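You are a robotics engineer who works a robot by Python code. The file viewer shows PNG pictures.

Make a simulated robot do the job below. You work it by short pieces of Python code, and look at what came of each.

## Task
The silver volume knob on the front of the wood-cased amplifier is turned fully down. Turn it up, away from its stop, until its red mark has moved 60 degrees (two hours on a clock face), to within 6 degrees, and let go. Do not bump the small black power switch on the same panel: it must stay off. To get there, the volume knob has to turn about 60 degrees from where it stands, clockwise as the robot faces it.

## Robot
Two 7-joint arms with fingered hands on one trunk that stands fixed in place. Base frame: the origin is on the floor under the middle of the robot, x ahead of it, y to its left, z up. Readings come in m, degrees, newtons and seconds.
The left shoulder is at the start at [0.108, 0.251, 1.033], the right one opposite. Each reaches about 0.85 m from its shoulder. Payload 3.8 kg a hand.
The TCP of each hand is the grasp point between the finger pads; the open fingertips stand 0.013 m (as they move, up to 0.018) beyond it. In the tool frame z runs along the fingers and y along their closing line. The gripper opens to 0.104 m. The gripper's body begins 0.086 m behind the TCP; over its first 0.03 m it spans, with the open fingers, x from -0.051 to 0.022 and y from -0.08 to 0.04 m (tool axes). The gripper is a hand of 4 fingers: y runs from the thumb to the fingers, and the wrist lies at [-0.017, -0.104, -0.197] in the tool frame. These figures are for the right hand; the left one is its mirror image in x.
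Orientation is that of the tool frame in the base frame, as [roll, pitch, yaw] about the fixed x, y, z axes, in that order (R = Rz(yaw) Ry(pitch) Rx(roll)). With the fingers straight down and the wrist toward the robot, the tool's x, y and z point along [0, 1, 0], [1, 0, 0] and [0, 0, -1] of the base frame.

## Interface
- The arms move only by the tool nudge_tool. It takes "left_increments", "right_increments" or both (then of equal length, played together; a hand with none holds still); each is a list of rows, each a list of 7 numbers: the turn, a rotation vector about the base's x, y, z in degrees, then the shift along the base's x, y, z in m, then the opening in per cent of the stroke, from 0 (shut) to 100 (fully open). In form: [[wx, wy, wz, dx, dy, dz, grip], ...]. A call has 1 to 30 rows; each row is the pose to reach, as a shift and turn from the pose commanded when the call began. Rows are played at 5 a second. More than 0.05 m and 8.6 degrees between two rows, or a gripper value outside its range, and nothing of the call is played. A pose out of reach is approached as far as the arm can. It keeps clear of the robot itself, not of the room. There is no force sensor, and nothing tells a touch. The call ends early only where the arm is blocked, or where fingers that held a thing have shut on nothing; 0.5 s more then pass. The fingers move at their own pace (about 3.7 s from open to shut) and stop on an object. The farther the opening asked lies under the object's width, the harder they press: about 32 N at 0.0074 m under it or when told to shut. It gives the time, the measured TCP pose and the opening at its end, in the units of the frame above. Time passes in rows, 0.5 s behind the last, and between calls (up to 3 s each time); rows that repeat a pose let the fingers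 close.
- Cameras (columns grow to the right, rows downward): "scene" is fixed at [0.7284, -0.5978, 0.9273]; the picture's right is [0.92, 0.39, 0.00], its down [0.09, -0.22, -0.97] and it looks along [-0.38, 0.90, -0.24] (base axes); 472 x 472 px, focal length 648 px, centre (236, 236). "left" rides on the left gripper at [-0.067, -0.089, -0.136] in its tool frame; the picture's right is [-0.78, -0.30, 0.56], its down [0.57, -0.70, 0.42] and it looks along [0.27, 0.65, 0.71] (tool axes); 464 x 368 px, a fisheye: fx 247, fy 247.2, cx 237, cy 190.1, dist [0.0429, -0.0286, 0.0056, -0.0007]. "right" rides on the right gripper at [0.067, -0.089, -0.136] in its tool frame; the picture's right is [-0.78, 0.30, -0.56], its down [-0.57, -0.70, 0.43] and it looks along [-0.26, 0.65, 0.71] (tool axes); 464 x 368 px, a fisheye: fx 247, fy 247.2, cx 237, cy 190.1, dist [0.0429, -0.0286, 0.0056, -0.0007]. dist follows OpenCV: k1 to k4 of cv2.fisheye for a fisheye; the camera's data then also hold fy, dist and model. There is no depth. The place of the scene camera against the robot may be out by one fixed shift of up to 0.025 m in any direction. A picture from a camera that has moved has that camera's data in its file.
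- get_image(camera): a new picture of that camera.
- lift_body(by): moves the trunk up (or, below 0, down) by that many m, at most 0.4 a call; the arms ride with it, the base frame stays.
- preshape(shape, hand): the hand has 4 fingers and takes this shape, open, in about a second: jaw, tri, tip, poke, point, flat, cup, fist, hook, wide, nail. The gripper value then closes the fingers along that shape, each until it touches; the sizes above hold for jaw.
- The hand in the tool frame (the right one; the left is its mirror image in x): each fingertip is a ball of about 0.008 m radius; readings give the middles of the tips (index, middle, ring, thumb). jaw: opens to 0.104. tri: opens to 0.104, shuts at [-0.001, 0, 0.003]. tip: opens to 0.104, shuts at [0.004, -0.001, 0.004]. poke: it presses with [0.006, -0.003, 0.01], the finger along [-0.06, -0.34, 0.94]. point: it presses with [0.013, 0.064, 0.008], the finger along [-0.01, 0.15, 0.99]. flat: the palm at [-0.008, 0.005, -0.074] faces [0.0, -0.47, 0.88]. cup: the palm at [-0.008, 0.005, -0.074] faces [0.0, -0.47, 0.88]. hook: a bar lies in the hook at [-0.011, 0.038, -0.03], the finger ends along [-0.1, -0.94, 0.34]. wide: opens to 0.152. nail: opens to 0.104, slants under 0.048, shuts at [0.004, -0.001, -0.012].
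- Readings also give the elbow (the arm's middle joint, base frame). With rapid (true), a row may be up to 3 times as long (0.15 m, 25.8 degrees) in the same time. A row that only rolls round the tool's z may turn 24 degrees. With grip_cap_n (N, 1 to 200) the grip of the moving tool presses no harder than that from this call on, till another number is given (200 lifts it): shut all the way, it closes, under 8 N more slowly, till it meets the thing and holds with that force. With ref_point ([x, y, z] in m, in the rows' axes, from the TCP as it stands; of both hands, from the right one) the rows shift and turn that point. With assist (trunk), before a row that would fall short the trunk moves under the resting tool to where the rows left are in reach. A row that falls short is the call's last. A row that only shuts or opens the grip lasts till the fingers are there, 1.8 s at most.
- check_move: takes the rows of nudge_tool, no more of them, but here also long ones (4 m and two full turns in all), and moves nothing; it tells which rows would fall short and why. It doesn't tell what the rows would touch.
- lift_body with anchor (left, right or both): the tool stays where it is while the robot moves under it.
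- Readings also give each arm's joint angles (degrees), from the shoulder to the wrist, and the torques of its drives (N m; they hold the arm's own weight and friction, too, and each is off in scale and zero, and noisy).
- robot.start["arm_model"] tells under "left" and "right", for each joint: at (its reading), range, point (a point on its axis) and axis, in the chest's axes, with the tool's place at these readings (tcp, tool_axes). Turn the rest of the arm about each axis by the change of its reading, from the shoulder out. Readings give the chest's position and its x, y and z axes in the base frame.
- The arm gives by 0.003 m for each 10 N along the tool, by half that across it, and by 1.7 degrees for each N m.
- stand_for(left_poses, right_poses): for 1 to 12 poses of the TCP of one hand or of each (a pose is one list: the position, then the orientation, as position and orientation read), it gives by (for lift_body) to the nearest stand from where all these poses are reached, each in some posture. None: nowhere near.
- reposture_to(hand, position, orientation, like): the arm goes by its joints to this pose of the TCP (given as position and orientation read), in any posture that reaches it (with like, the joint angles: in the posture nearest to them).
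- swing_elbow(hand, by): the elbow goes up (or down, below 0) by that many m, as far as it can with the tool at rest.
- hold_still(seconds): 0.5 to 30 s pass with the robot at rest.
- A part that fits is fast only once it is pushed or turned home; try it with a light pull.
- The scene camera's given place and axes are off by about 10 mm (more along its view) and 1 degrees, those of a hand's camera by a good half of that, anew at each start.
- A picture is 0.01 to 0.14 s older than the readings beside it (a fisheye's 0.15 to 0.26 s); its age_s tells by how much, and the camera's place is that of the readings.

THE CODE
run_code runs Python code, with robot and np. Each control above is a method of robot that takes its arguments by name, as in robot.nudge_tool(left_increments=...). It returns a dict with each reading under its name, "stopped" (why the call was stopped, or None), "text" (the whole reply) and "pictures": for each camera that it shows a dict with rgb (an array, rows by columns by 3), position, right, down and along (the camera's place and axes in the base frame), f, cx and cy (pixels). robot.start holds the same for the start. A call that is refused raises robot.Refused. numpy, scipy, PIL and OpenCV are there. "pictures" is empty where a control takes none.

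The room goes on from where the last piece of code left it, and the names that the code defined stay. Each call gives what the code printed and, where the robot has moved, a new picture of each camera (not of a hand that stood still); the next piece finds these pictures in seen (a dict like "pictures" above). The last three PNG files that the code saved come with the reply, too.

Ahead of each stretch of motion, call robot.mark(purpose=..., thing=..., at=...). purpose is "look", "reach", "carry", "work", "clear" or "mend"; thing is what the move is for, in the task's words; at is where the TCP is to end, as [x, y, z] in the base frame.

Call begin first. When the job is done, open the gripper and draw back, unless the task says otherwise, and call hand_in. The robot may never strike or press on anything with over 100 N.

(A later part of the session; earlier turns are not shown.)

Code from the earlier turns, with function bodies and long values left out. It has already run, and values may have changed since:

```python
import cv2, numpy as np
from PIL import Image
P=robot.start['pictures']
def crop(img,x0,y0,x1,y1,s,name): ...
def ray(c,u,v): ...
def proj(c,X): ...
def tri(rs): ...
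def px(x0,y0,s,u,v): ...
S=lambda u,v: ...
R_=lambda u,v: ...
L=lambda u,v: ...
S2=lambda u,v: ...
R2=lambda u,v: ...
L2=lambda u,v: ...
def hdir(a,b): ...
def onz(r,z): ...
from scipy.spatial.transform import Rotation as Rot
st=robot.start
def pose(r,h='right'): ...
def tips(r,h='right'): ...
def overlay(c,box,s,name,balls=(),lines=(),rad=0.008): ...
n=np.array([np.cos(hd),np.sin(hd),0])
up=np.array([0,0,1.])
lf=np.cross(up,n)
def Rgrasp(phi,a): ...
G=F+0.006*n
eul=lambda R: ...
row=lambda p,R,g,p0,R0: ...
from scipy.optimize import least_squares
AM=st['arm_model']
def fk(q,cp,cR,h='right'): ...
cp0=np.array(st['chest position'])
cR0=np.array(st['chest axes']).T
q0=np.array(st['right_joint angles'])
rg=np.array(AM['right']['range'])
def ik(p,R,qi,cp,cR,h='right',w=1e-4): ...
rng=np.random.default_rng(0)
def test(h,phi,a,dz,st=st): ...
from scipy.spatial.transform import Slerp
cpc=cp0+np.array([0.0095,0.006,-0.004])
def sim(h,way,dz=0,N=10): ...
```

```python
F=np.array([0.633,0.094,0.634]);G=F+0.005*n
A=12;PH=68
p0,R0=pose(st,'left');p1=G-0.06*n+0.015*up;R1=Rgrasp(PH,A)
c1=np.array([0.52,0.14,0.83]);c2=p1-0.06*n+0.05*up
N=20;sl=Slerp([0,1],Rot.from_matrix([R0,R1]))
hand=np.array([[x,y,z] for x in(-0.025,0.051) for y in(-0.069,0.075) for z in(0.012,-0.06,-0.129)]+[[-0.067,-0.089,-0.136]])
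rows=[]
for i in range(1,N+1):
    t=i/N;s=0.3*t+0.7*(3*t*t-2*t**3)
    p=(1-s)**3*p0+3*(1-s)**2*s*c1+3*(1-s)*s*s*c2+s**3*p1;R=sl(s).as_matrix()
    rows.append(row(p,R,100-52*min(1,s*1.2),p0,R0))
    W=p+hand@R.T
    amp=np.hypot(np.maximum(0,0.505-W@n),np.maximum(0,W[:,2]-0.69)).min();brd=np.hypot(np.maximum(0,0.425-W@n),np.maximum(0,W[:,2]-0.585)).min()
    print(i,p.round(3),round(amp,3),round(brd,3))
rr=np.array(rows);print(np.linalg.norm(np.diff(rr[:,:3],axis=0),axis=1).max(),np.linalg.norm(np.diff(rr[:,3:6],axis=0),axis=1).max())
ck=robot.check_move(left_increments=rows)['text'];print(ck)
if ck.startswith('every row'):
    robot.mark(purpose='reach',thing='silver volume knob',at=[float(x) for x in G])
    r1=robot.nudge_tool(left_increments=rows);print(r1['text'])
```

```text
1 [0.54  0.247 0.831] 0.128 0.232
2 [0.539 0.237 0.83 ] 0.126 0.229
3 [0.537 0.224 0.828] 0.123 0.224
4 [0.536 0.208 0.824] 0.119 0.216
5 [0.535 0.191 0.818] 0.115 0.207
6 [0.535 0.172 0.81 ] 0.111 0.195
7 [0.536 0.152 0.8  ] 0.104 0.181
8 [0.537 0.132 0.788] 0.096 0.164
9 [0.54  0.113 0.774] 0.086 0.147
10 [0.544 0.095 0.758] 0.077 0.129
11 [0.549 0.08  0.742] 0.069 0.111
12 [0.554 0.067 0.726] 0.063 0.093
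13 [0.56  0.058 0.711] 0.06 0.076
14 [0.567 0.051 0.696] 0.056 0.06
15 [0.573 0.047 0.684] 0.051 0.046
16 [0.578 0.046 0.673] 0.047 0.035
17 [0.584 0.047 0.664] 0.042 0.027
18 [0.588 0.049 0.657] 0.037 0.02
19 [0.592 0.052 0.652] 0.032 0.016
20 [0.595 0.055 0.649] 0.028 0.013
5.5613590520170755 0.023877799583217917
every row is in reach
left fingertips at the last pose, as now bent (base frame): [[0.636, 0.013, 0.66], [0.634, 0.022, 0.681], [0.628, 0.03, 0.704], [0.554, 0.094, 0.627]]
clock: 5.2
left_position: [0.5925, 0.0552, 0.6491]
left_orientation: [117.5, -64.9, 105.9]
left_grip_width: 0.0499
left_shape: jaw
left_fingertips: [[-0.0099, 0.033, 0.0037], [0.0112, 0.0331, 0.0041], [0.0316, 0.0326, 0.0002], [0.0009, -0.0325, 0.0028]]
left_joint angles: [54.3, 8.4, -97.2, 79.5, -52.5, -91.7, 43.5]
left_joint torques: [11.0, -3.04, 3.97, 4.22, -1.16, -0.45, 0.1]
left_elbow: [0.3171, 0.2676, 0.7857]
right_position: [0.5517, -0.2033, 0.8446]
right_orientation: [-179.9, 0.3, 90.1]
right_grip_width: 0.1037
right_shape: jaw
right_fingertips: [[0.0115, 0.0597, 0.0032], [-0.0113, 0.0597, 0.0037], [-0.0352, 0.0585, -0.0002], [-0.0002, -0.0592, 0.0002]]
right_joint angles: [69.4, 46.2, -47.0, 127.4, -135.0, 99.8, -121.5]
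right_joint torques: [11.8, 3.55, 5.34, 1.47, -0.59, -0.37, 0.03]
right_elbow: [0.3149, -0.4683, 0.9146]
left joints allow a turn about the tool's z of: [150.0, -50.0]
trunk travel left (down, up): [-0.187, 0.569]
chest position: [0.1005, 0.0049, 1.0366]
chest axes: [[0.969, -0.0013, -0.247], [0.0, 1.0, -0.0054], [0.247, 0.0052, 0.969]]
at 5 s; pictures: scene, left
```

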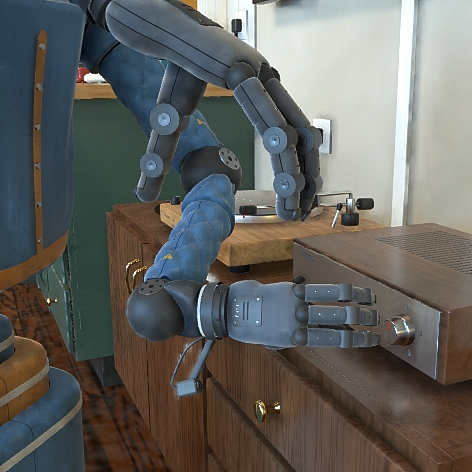

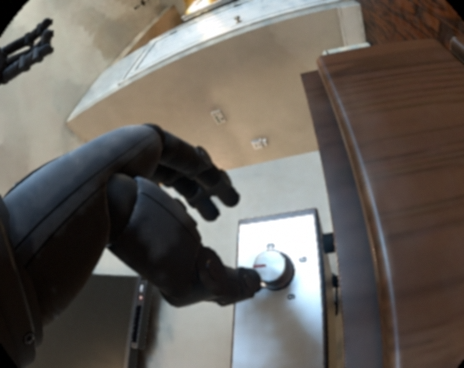

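```python
def avg(cam,k=4):
    cs=[robot.get_image(camera=cam)['pictures'][cam] for _ in range(k)]
    c=dict(cs[-1]);c['rgb']=np.mean([x['rgb'] for x in cs],0).round().astype(np.uint8);return c
P1={k:avg(k) for k in('scene','left','right')}
print({a:b for a,b in P1['left'].items() if a!='rgb'})
def circ(C,r):
    t=np.linspace(0,2*np.pi,60)[:,None];return C+r*(np.cos(t)*up+np.sin(t)*lf)
ln=[circ(F,0.014),circ(F+0.027*n,0.0175)]
overlay(P1['left'],(190,170,350,320),7,'a.png',list(tips(r1,'left')),ln)
overlay(P1['scene'],(320,270,450,380),8,'b.png',list(tips(r1,'left')),ln)
overlay(P1['right'],(0,80,130,230),7,'c.png',list(tips(r1,'left')),ln)
```

```text
{'position': array([ 0.4421, -0.0026,  0.5816]), 'right': array([ 0.3059,  0.233 , -0.9231]), 'down': array([-0.218 ,  0.961 ,  0.1704]), 'along': array([0.9268, 0.1491, 0.3448]), 'f': 247.0, 'cx': 237.0, 'cy': 190.1, 'fy': 247.2, 'dist': array([ 0.0429, -0.0286,  0.0056, -0.0007]), 'model': 'fisheye', 'age_s': 0.171}
at 5 s; pictures: a.png, b.png, c.png
```

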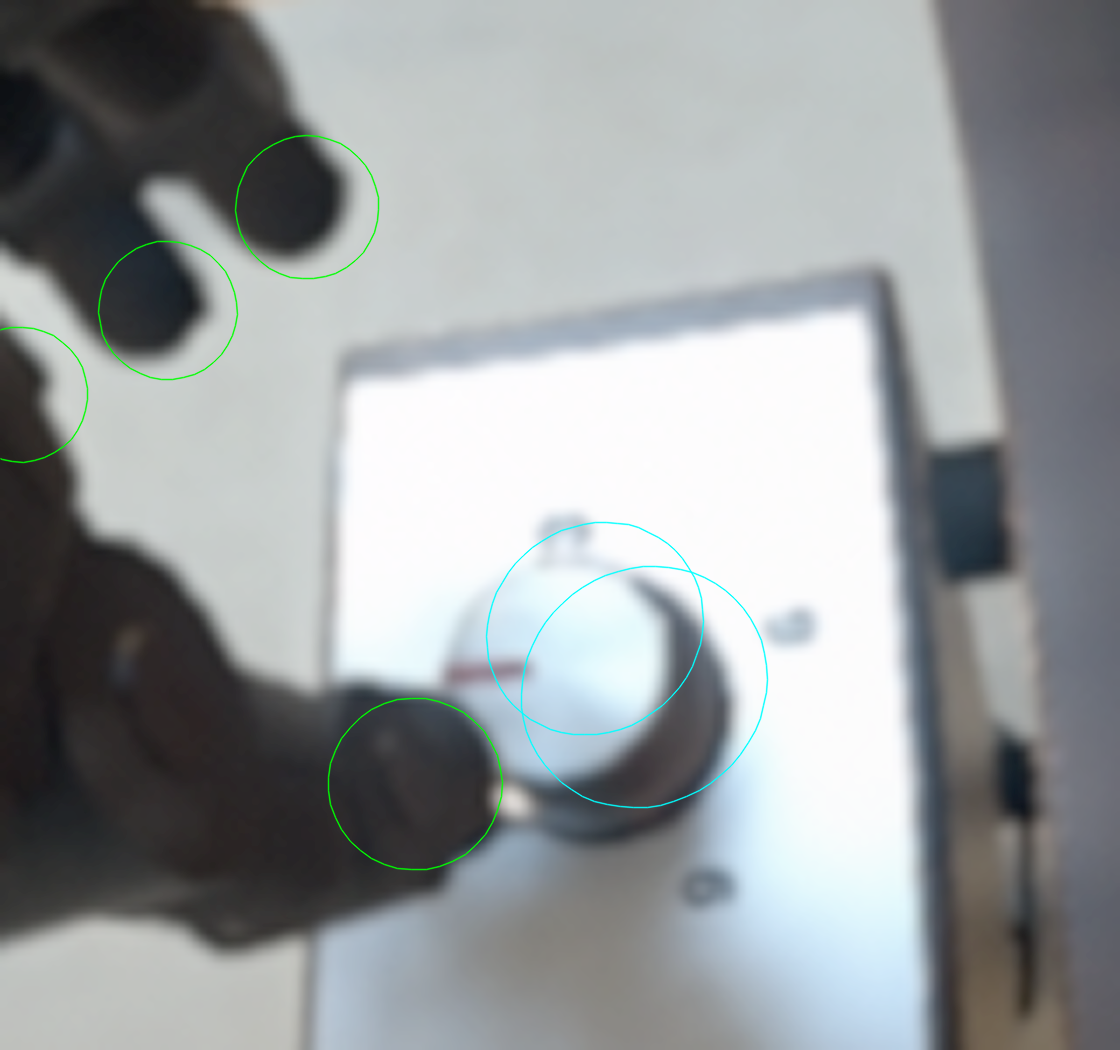

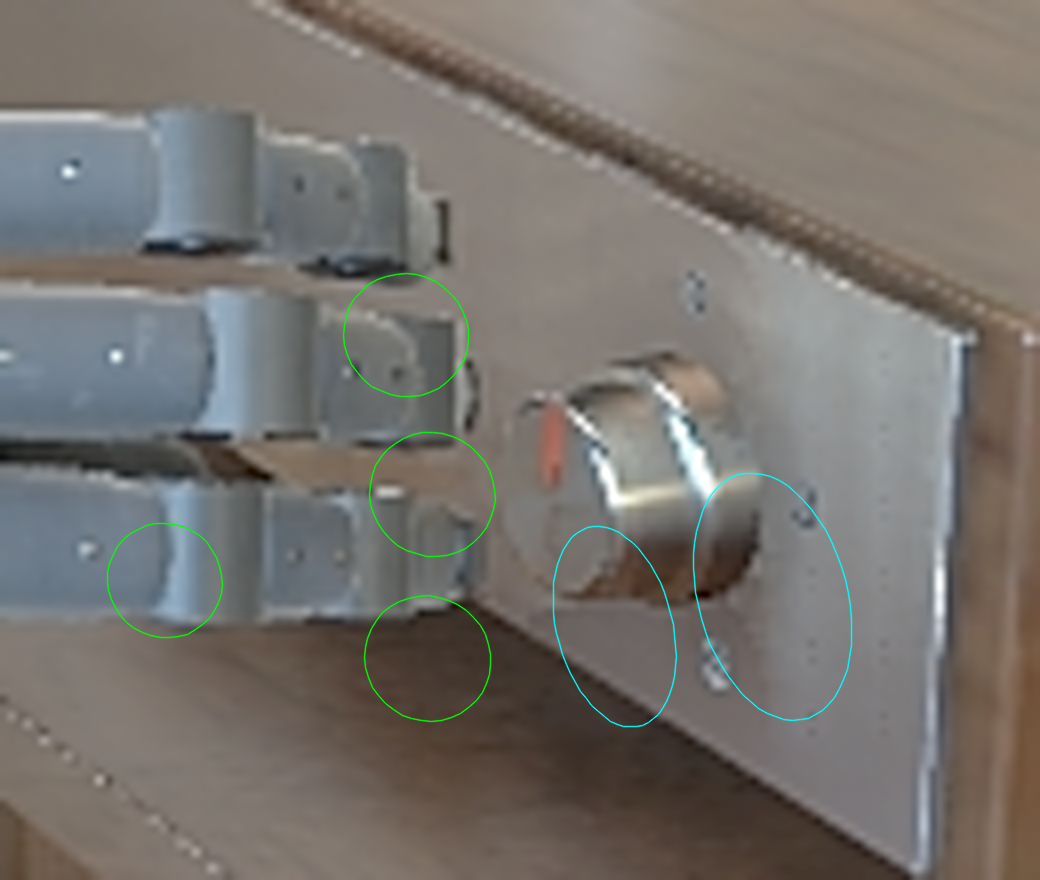

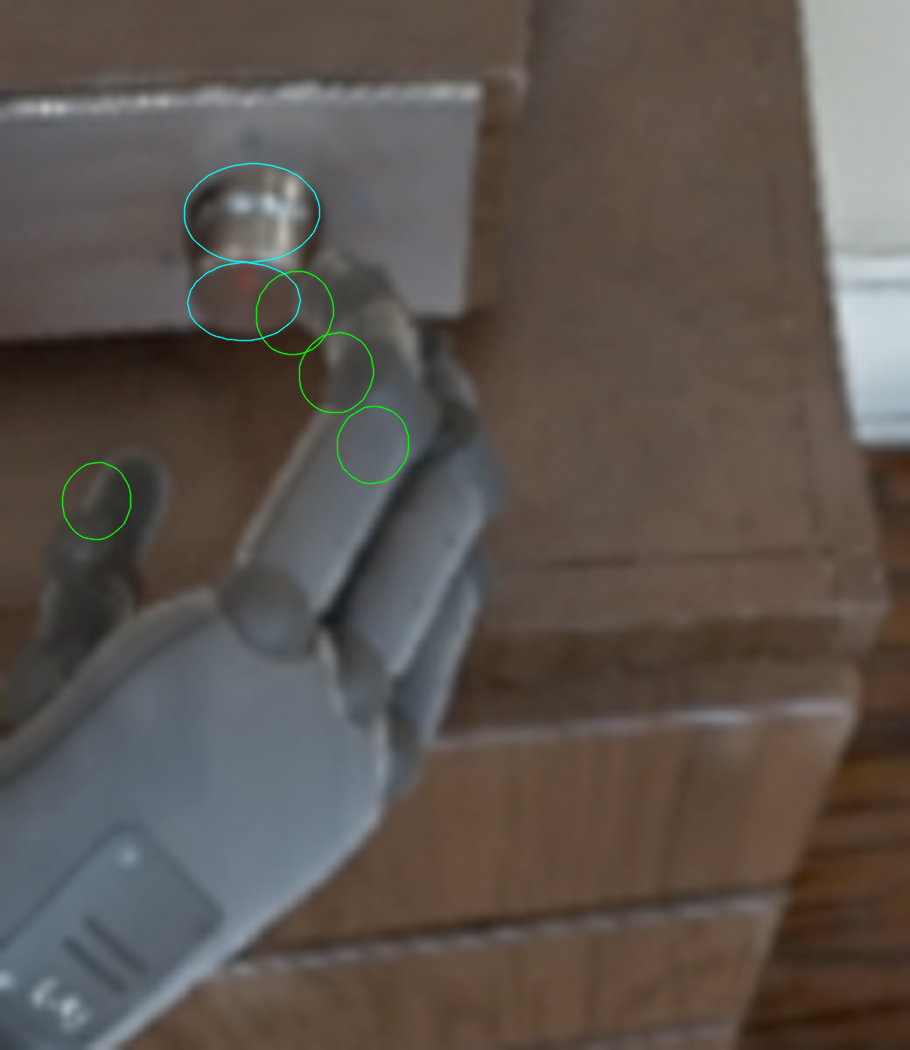

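```python
La=lambda u,v:ray(P1['left'],*px(190,170,7,u,v))
Sa=lambda u,v:ray(P1['scene'],*px(320,270,8,u,v))
Ra=lambda u,v:ray(P1['right'],*px(0,80,7,u,v))
print('all',tri([La(558+10,672+7),Sa(566,601),Ra(210,316)]))
print('L+S',tri([La(558+10,672+7),Sa(566,601)]))
print('L+R',tri([La(558+10,672+7),Ra(210,316)]))
print('S+R',tri([Sa(566,601),Ra(210,316)]))
print('L+L0',tri([La(558,672),L(550,425)]))
TR=tri([La(345+10,378+7),Sa(958+4,342+100),Ra(478-35,92+17)]);BR=tri([La(868+10,305+7),Sa(922+4,872+100),Ra(465-34,315+17)])
print(TR,BR,tri([La(345,378),ray(P['left'],359,119)]))
Fm=tri([La(558+10,672+7),Sa(566,601),Ra(210,316)])[0]
print('depths',Fm@n,TR[0]@n,BR[0]@n)
def onplane(r,C): return r[0]+r[1]*((C-r[0])@n)/(r[1]@n)
for uv in [(445,676),(672,660),(570,560),(545,785),(530,669),(558,672)]:
    X=onplane(La(*uv),Fm)-Fm;print(uv,round(X@lf,4),round(X@up,4))
print('board top edge',tri([Ra(885-37,600+18),ray(P1['left'],301,73)]))
```

```text
all (array([0.625 , 0.0967, 0.6356]), [0.0006, 0.001, 0.0009])
L+S (array([0.6257, 0.097 , 0.6359]), [0.0005, 0.0005])
L+R (array([0.6239, 0.0961, 0.6358]), [0.0002, 0.0002])
S+R (array([0.6253, 0.0973, 0.6347]), [0.0008, 0.0008])
L+L0 (array([0.6291, 0.0977, 0.6387]), [0.0003, 0.0003])
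(array([0.6794, 0.0737, 0.676 ]), [0.0007, 0.0005, 0.0009]) (array([0.6797, 0.074 , 0.5975]), [0.0016, 0.0021, 0.0007]) (array([0.6853, 0.0751, 0.6786]), [0.0016, 0.0016])
depths 0.50571704074353 0.5272498993957908 0.5276741318015312
(445, 676) -0.0015 0.0165
(672, 660) -0.001 -0.0124
(570, 560) -0.0154 0.0003
(545, 785) 0.0133 0.0034
(530, 669) -0.0015 0.0055
(558, 672) -0.0008 0.0019
board top edge (array([ 0.696 , -0.0636,  0.5812]), [0.0031, 0.0031])
at 5 s; pictures: none, as the robot has not moved
```

```python
F=np.array([0.6255,0.0970,0.6360]);A=5;PH=64
Rg=Rgrasp(PH,A);gc=np.array([0.001,0.0013,0.0035])
G=F+0.0068*n-Rg@gc
pa,Ra_=pose(r1,'left');sl=Slerp([0,1],Rot.from_matrix([Ra_,Rg]));c=G-0.03*n
rows=[];N=9
for i in range(1,N+1):
    t=i/N;s=0.2*t+0.8*(3*t*t-2*t**3)
    rows.append(row((1-s)**2*pa+2*s*(1-s)*c+s*s*G,sl(s).as_matrix(),48-6*s,pa,Ra_))
robot.mark(purpose='reach',thing='silver volume knob',at=[float(x) for x in G])
r2=robot.nudge_tool(left_increments=rows);print(G,eul(Rg));print(r2['text'])
P2={k:avg(k) for k in('scene','left','right')}
ln=[circ(F,0.0145),circ(F+0.022*n,0.0175)]
overlay(P2['left'],(170,130,330,280),7,'a.png',list(tips(r2,'left')),ln)
overlay(P2['scene'],(340,270,470,380),8,'b.png')
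overlay(P2['right'],(0,70,100,170),9,'c.png')
```

```text
[0.6271338  0.09991339 0.63480892] [np.float64(100.13157471130589), np.float64(-63.556491843868656), np.float64(124.41339032532018)]
clock: 7.3
left_position: [0.6274, 0.0994, 0.6343]
left_orientation: [100.0, -63.7, 124.6]
left_grip_width: 0.045
left_shape: jaw
left_fingertips: [[-0.0089, 0.0304, 0.0036], [0.0109, 0.03, 0.0035], [0.0319, 0.0302, 0.0001], [-0.0005, -0.0309, 0.0026]]
left_joint angles: [55.1, 8.2, -99.1, 66.6, -56.7, -91.0, 53.2]
left_joint torques: [11.98, -2.24, 3.56, 3.54, -1.07, -0.49, 0.19]
left_elbow: [0.3201, 0.2668, 0.7878]
right_position: [0.5518, -0.2033, 0.8447]
right_orientation: [-179.9, 0.2, 90.1]
right_grip_width: 0.1037
right_shape: jaw
right_fingertips: [[0.0115, 0.0597, 0.0032], [-0.0113, 0.0597, 0.0037], [-0.0352, 0.0585, -0.0002], [-0.0002, -0.0592, 0.0002]]
right_joint angles: [69.5, 46.2, -46.9, 127.4, -134.9, 99.8, -121.5]
right_joint torques: [11.82, 3.87, 5.44, 1.25, -0.54, -0.42, 0.04]
right_elbow: [0.3149, -0.4683, 0.9146]
left joints allow a turn about the tool's z of: [140.0, -30.0]
trunk travel left (down, up): [-0.187, 0.569]
chest position: [0.1007, 0.0049, 1.0363]
chest axes: [[0.9689, -0.0013, -0.2473], [0.0, 1.0, -0.0054], [0.2473, 0.0053, 0.9689]]
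at 7 s; pictures: scene, left, a.png, b.png, c.png
```

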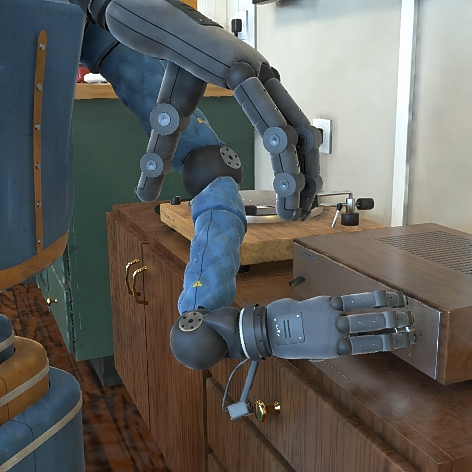

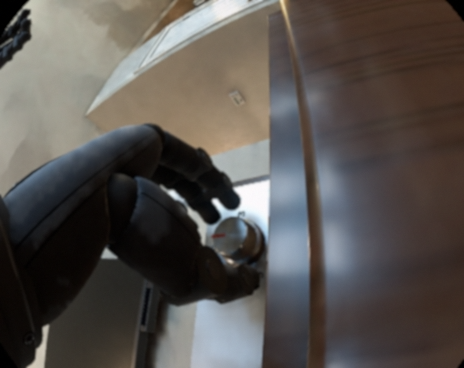

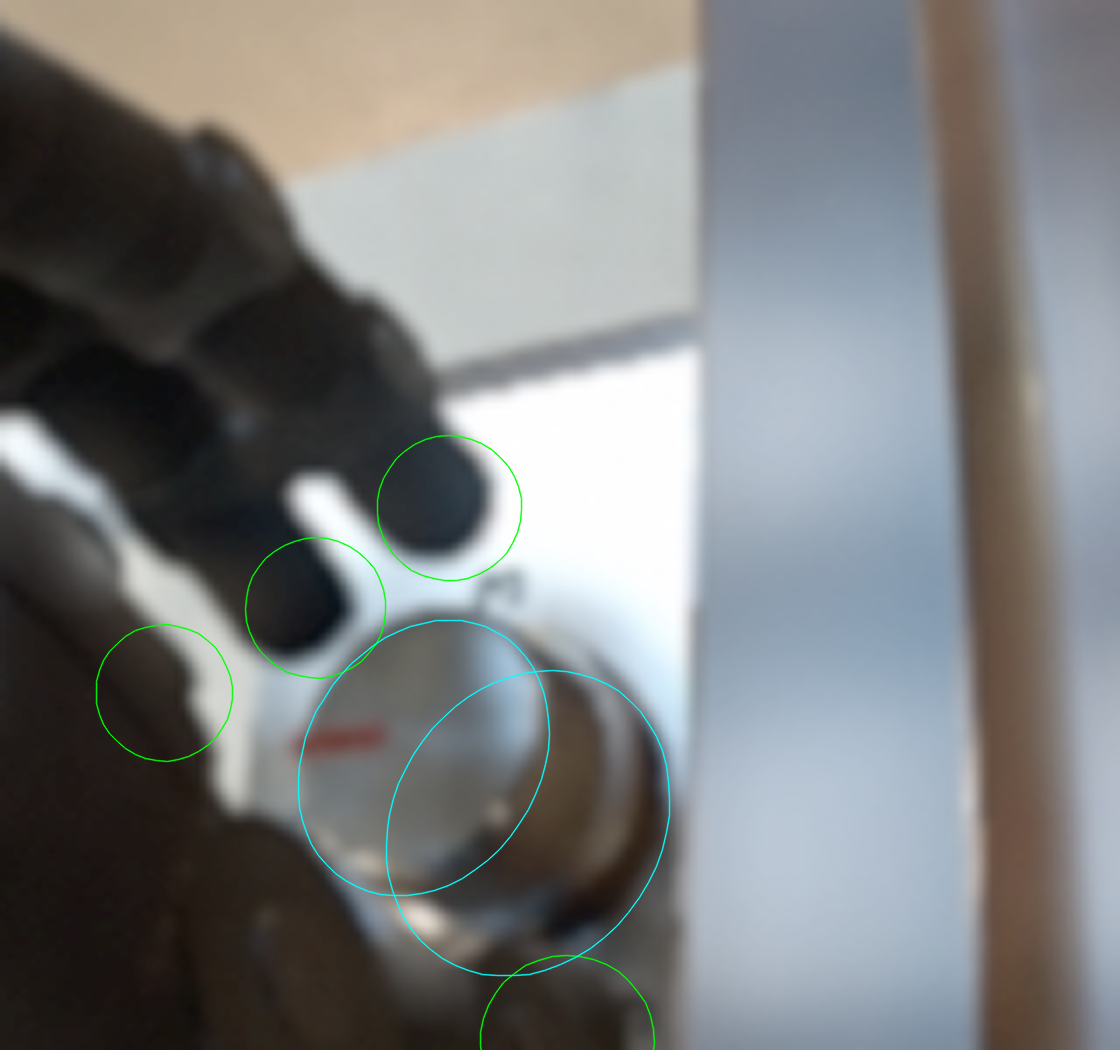

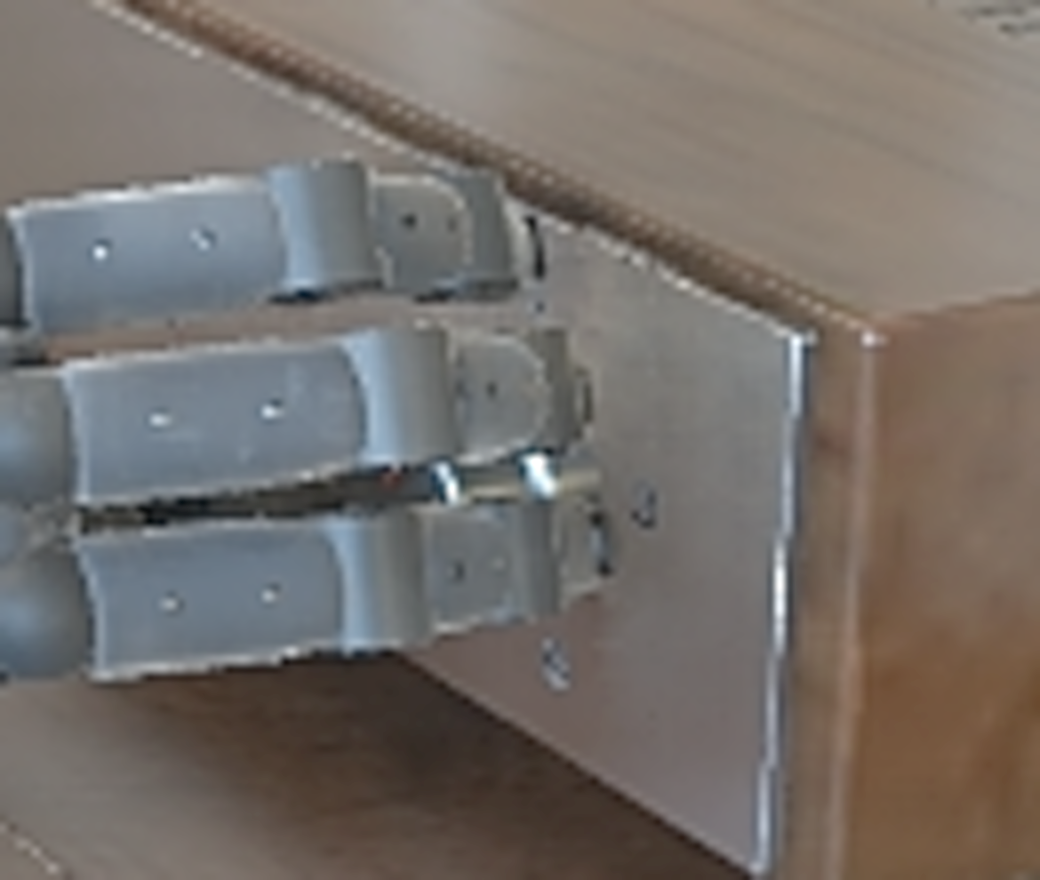

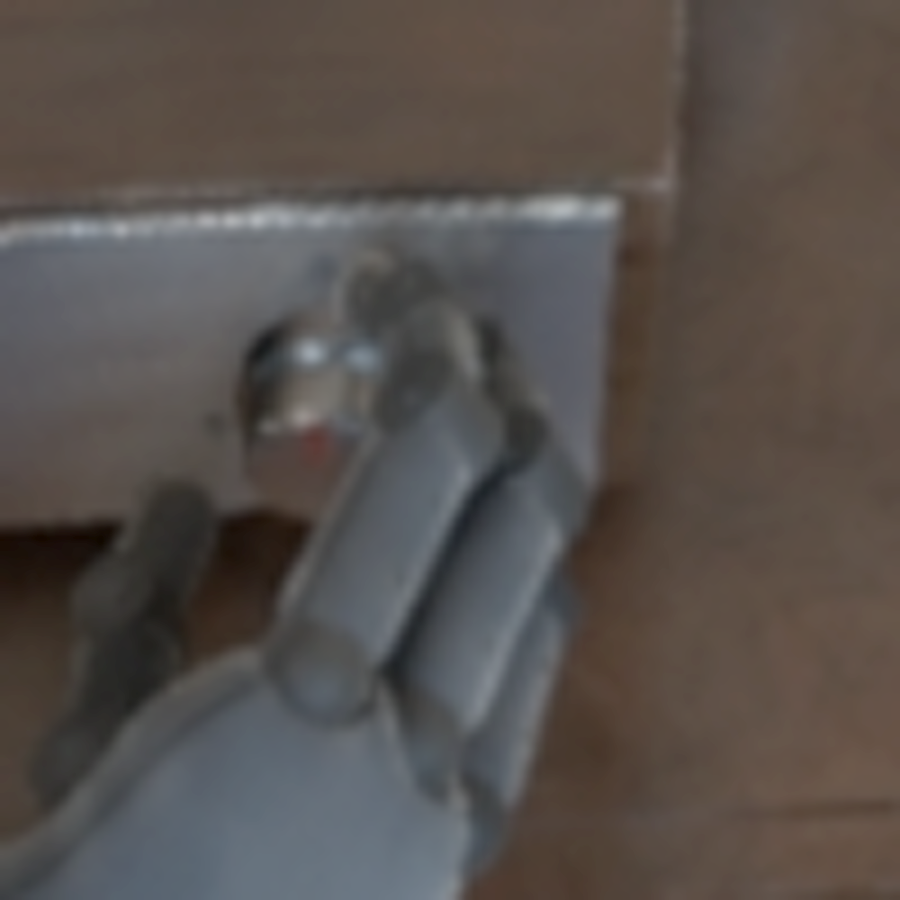

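```python
def face(c,C,name=None,half=0.04,Npx=800):
    g=np.linspace(-half,half,Npx);X,Y=np.meshgrid(g,g)
    uv=proj(c,C-X.reshape(-1,1)*lf-Y.reshape(-1,1)*up).astype(np.float32).reshape(Npx,Npx,2)
    im=cv2.remap(c['rgb'],uv[...,0],uv[...,1],cv2.INTER_CUBIC)
    f=im.astype(float);red=f[...,0]-f[...,1]-np.abs(f[...,1]-f[...,2]);m=np.hypot(X,Y)<0.019
    red=(red-np.median(red[m]))*m;w=np.clip(red-0.45*red.max(),0,None)
    mu=np.array([(w*X).sum(),(w*-Y).sum()])/w.sum();D=np.stack([X.ravel()-mu[0],-Y.ravel()-mu[1]])
    ev,V=np.linalg.eigh((D*w.ravel())@D.T/w.sum());v=V[:,1]*np.sign(V[:,1]@mu)
    if name: Image.fromarray((255*(im/255.)**0.7).astype(np.uint8)).save(name)
    return dict(axis=round(np.degrees(np.arctan2(*v)),1),centroid=round(np.degrees(np.arctan2(*mu)),1),mu=mu.round(4),sd=np.sqrt(ev).round(4))
print('before',face(P2['left'],F),face(P1['left'],F))
robot.mark(purpose='reach',thing='silver volume knob',at=[float(x) for x in G])
r3=robot.nudge_tool(left_increments=[[0,0,0,0,0,0,0]],grip_cap_n=15);print(r3['text'][:600])
P3={k:avg(k) for k in('scene','left','right')}
print(face(P3['left'],F,'b.png'))
overlay(P3['left'],(170,150,330,300),7,'a.png',list(tips(r3,'left')),ln)
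overlay(P3['right'],(0,70,100,170),9,'c.png')
```

```text
before {'axis': np.float64(-1.1), 'centroid': np.float64(13.6), 'mu': array([0.0024, 0.0098]), 'sd': array([0.0007, 0.0029])} {'axis': np.float64(-42.7), 'centroid': np.float64(-118.1), 'mu': array([-0.0065, -0.0035]), 'sd': array([0.0099, 0.0112])}
clock: 9.0
left_position: [0.6274, 0.0995, 0.634]
left_orientation: [100.0, -63.9, 124.5]
left_grip_width: 0.024
left_shape: jaw
left_fingertips: [[-0.0085, 0.02, 0.0043], [0.011, 0.0212, 0.0038], [0.0298, 0.0141, 0.0007], [0.0, -0.0189, 0.0022]]
left_joint angles: [55.1, 8.2, -99.1, 66.6, -56.7, -90.9, 53.2]
left_joint torques: [12.19, -2.2, 3.47, 2.94, -0.99, -0.8, 0.14]
left_elbow: [0.3201, 0.2668, 0.7878]
right_position: [0.5518, -0.2033, 0.8446]
right_orientation: [-179.9, 0.2, 90.1]
right_grip_width: 0.1037
right_shape: jaw
right_fingertips: [[0.0115, 0.0597, 0.0032], [-0.0113, 0.0597, 0
{'axis': np.float64(0.1), 'centroid': np.float64(13.8), 'mu': array([0.0027, 0.0108]), 'sd': array([0.0007, 0.0026])}
at 9 s; pictures: scene, left, b.png, a.png, c.png
```

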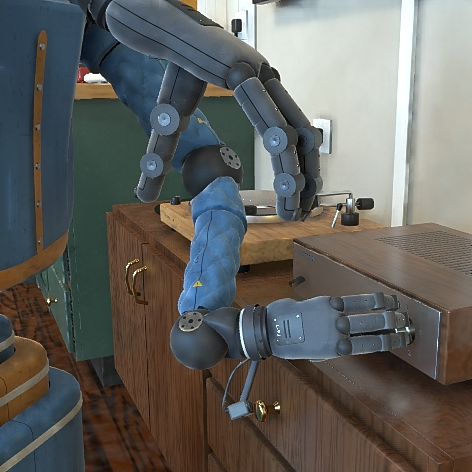

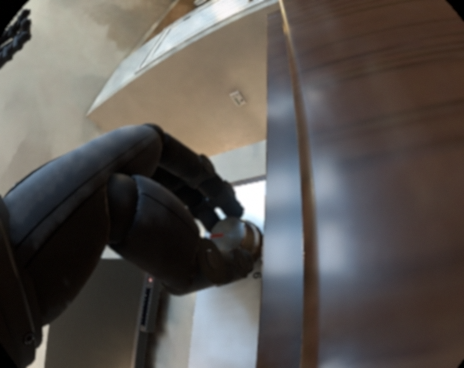

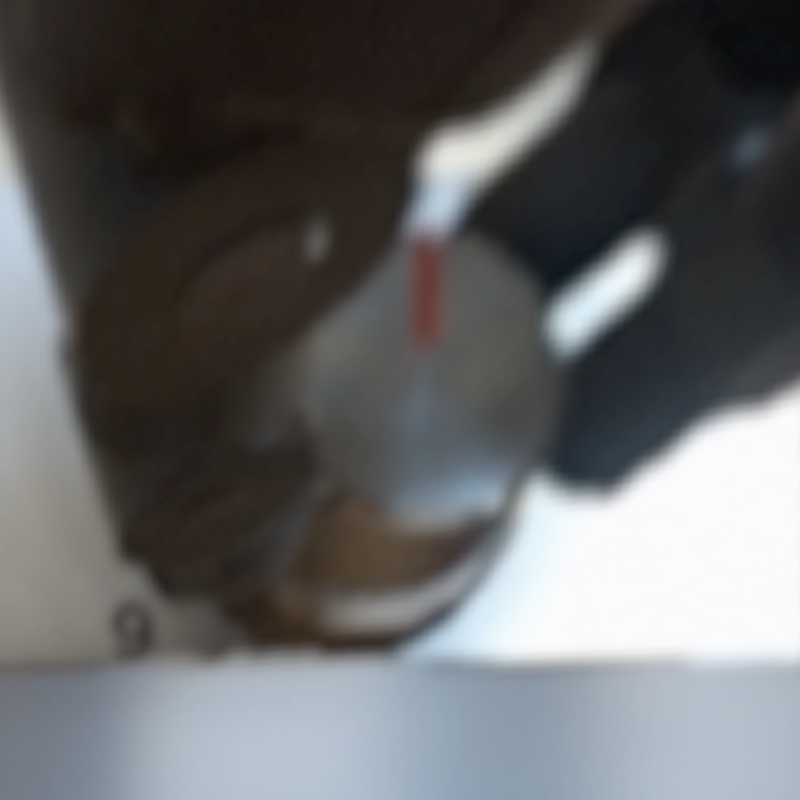

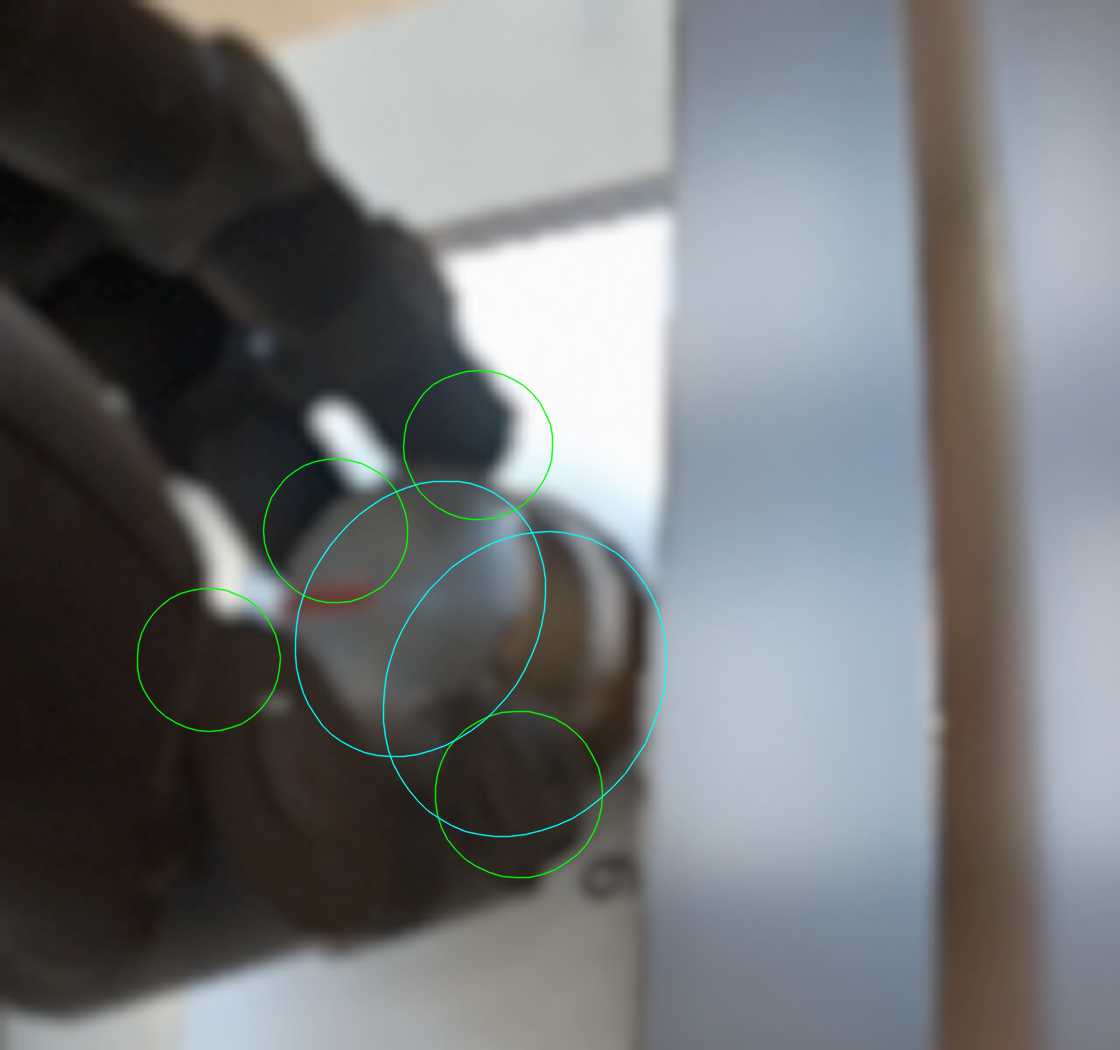

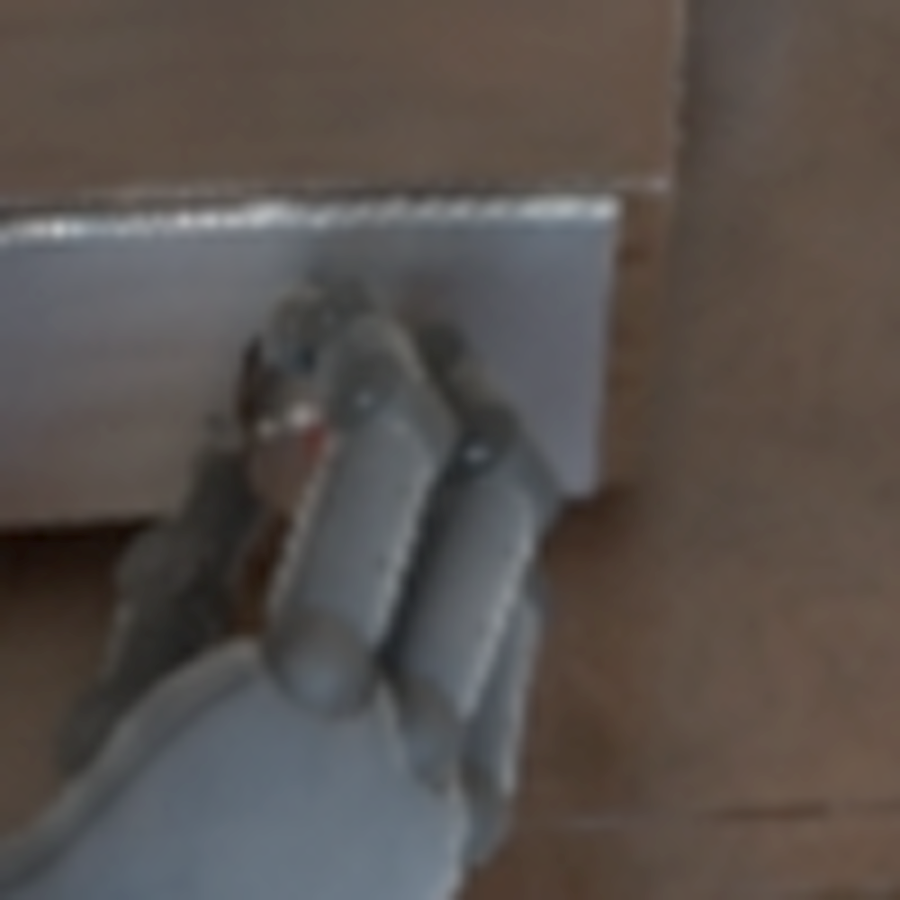

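```python
p3,R3=pose(r3,'left');ref=R3@np.array([0.0013,0.002,0.0033])
N=13;rows=[]
for i in range(1,N+1):
    t=i/N;s=0.25*t+0.75*(3*t*t-2*t**3)
    rows.append([float(x) for x in n*60*s]+[0,0,0,0])
robot.mark(purpose='work',thing='silver volume knob',at=[float(x) for x in p3+ref-Rot.from_rotvec(n*np.pi/3).apply(ref)])
r4=robot.nudge_tool(left_increments=rows,ref_point=[float(x) for x in ref]);print(r4['stopped'],r4['text'][:500])
p4,R4=pose(r4,'left');print('hand turned',Rot.from_matrix(R4@R3.T).as_rotvec(degrees=True)@n)
P4={k:avg(k) for k in('scene','left','right')}
print(face(P4['left'],F,'a.png'),face(P4['right'],onplane(Ra(247,298),F),'b.png'))
overlay(P4['scene'],(270,230,470,400),5,'c.png')
```

```text
None clock: 12.0
left_position: [0.6271, 0.0992, 0.6368]
left_orientation: [-97.6, -55.5, -35.9]
left_grip_width: 0.0231
left_shape: jaw
left_fingertips: [[-0.0085, 0.02, 0.0043], [0.0113, 0.0197, 0.004], [0.0313, 0.0128, 0.0001], [0.0, -0.0189, 0.0022]]
left_joint angles: [64.4, 10.0, -95.3, 81.4, -14.8, -87.4, -10.2]
left_joint torques: [15.57, -2.69, 5.55, 3.34, -1.94, -1.05, -0.13]
left_elbow: [0.3567, 0.2799, 0.8287]
right_position: [0.5519, -0.2032, 0.8447]
right_orientation: [-179.9, 0.3, 90.1
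hand turned 59.830168967860736
{'axis': np.float64(60.4), 'centroid': np.float64(61.0), 'mu': array([0.0099, 0.0055]), 'sd': array([0.0007, 0.0027])} {'axis': np.float64(56.1), 'centroid': np.float64(57.7), 'mu': array([0.0068, 0.0043]), 'sd': array([0.0017, 0.0025])}
at 12 s; pictures: scene, left, a.png, b.png, c.png
```

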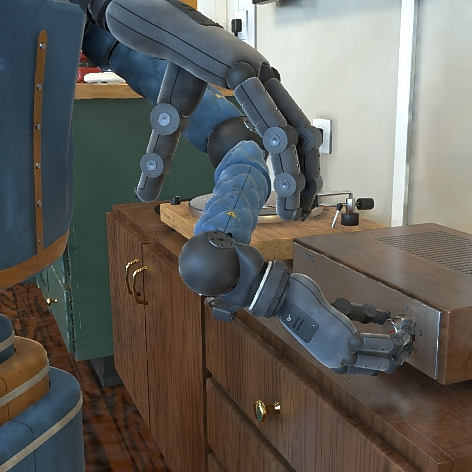

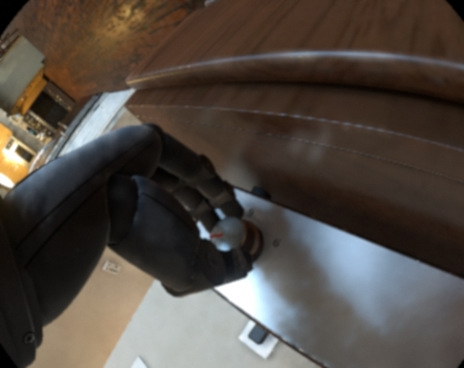

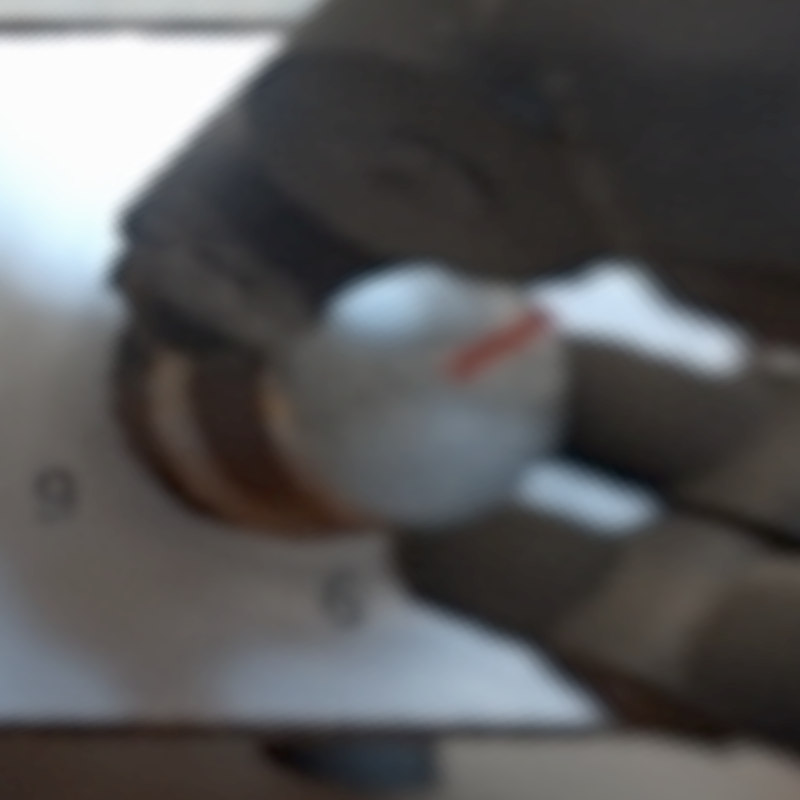

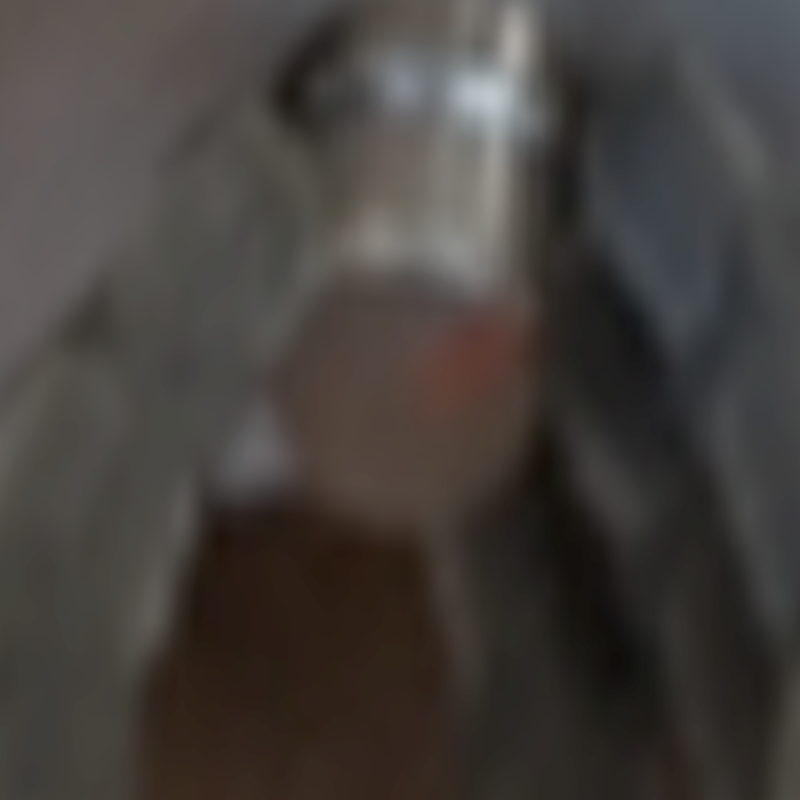

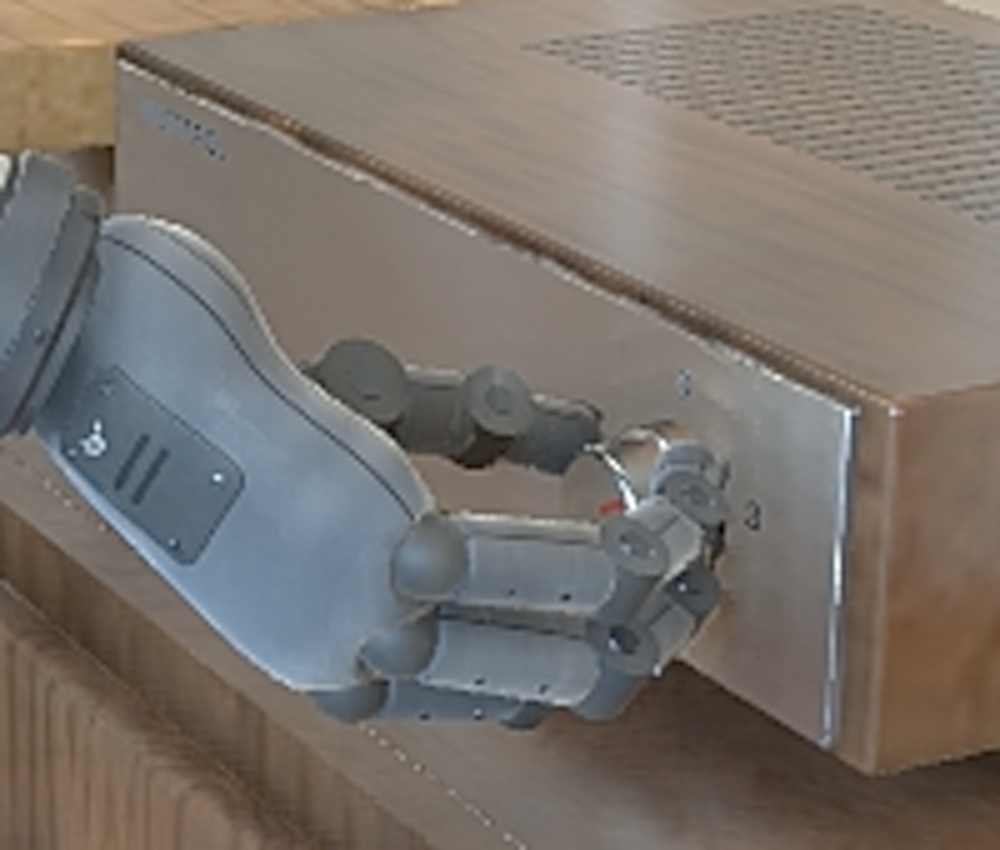

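```python
rows=[[0,0,0,0,0,0,43]];N=11
c=-0.07*n;e=-0.10*n+0.055*up
for i in range(1,N+1):
    t=i/N;s=0.25*t+0.75*(3*t*t-2*t**3)
    rows.append([0,0,0]+[float(x) for x in 2*s*(1-s)*c+s*s*e]+[43+5*max(0,i-3)])
ck=robot.check_move(left_increments=rows)['text'];print(ck)
if ck.startswith('every row'):
    robot.mark(purpose='clear',thing='silver volume knob',at=[float(x) for x in p4+e])
    r5=robot.nudge_tool(left_increments=rows);print(r5['stopped'],r5['text'][:500])
    P5={k:avg(k) for k in('scene','left','right')}
    Cs=onplane(Sa(562,498),F);Cr=onplane(Ra(247,298),F)
    print('left',face(P5['left'],F,'a.png'))
    print('scene',face(P1['scene'],Cs),face(P5['scene'],Cs,'b.png'))
    print('right',face(P1['right'],Cr),face(P5['right'],Cr))
    Image.fromarray(cv2.resize(np.hstack([P['scene']['rgb'][220:400,275:460],P5['scene']['rgb'][220:400,275:460]]),None,fx=4,fy=4,interpolation=cv2.INTER_CUBIC)).save('c.png')
```

```text
every row is in reach
left fingertips at the last pose, as now bent (base frame): [[0.567, 0.022, 0.674], [0.577, 0.016, 0.69], [0.579, 0.01, 0.711], [0.547, 0.041, 0.703]]
None clock: 15.9
left_position: [0.558, 0.0284, 0.6927]
left_orientation: [-97.2, -55.6, -36.0]
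left_grip_width: 0.0848
left_shape: jaw
left_fingertips: [[-0.0105, 0.0513, 0.0042], [0.0109, 0.0503, 0.0036], [0.0334, 0.0503, 0.0011], [-0.0004, -0.0516, 0.0029]]
left_joint angles: [64.3, 1.4, -95.4, 90.4, -14.8, -104.6, -14.6]
left_joint torques: [12.51, -4.47, 4.72, 3.56, -1.02, -0.18, 0.12]
left_elbow: [0.3557, 0.2279, 0.8263]
right_position: [0.5517, -0.2033, 0.8446]
right_orientation: [-179.9, 0.2,
left {'axis': np.float64(57.4), 'centroid': np.float64(60.5), 'mu': array([0.0095, 0.0054]), 'sd': array([0.001 , 0.0024])}
scene {'axis': np.float64(3.6), 'centroid': np.float64(-22.2), 'mu': array([-0.0029,  0.0072]), 'sd': array([0.0011, 0.0025])} {'axis': np.float64(60.0), 'centroid': np.float64(56.8), 'mu': array([0.0034, 0.0022]), 'sd': array([0.0006, 0.0023])}
right {'axis': np.float64(-0.3), 'centroid': np.float64(0.4), 'mu': array([0.0001, 0.0076]), 'sd': array([0.0012, 0.0022])} {'axis': np.float64(52.5), 'centroid': np.float64(61.8), 'mu': array([0.0074, 0.004 ]), 'sd': array([0.0015, 0.0028])}
at 16 s; pictures: scene, left, a.png, b.png, c.png
```

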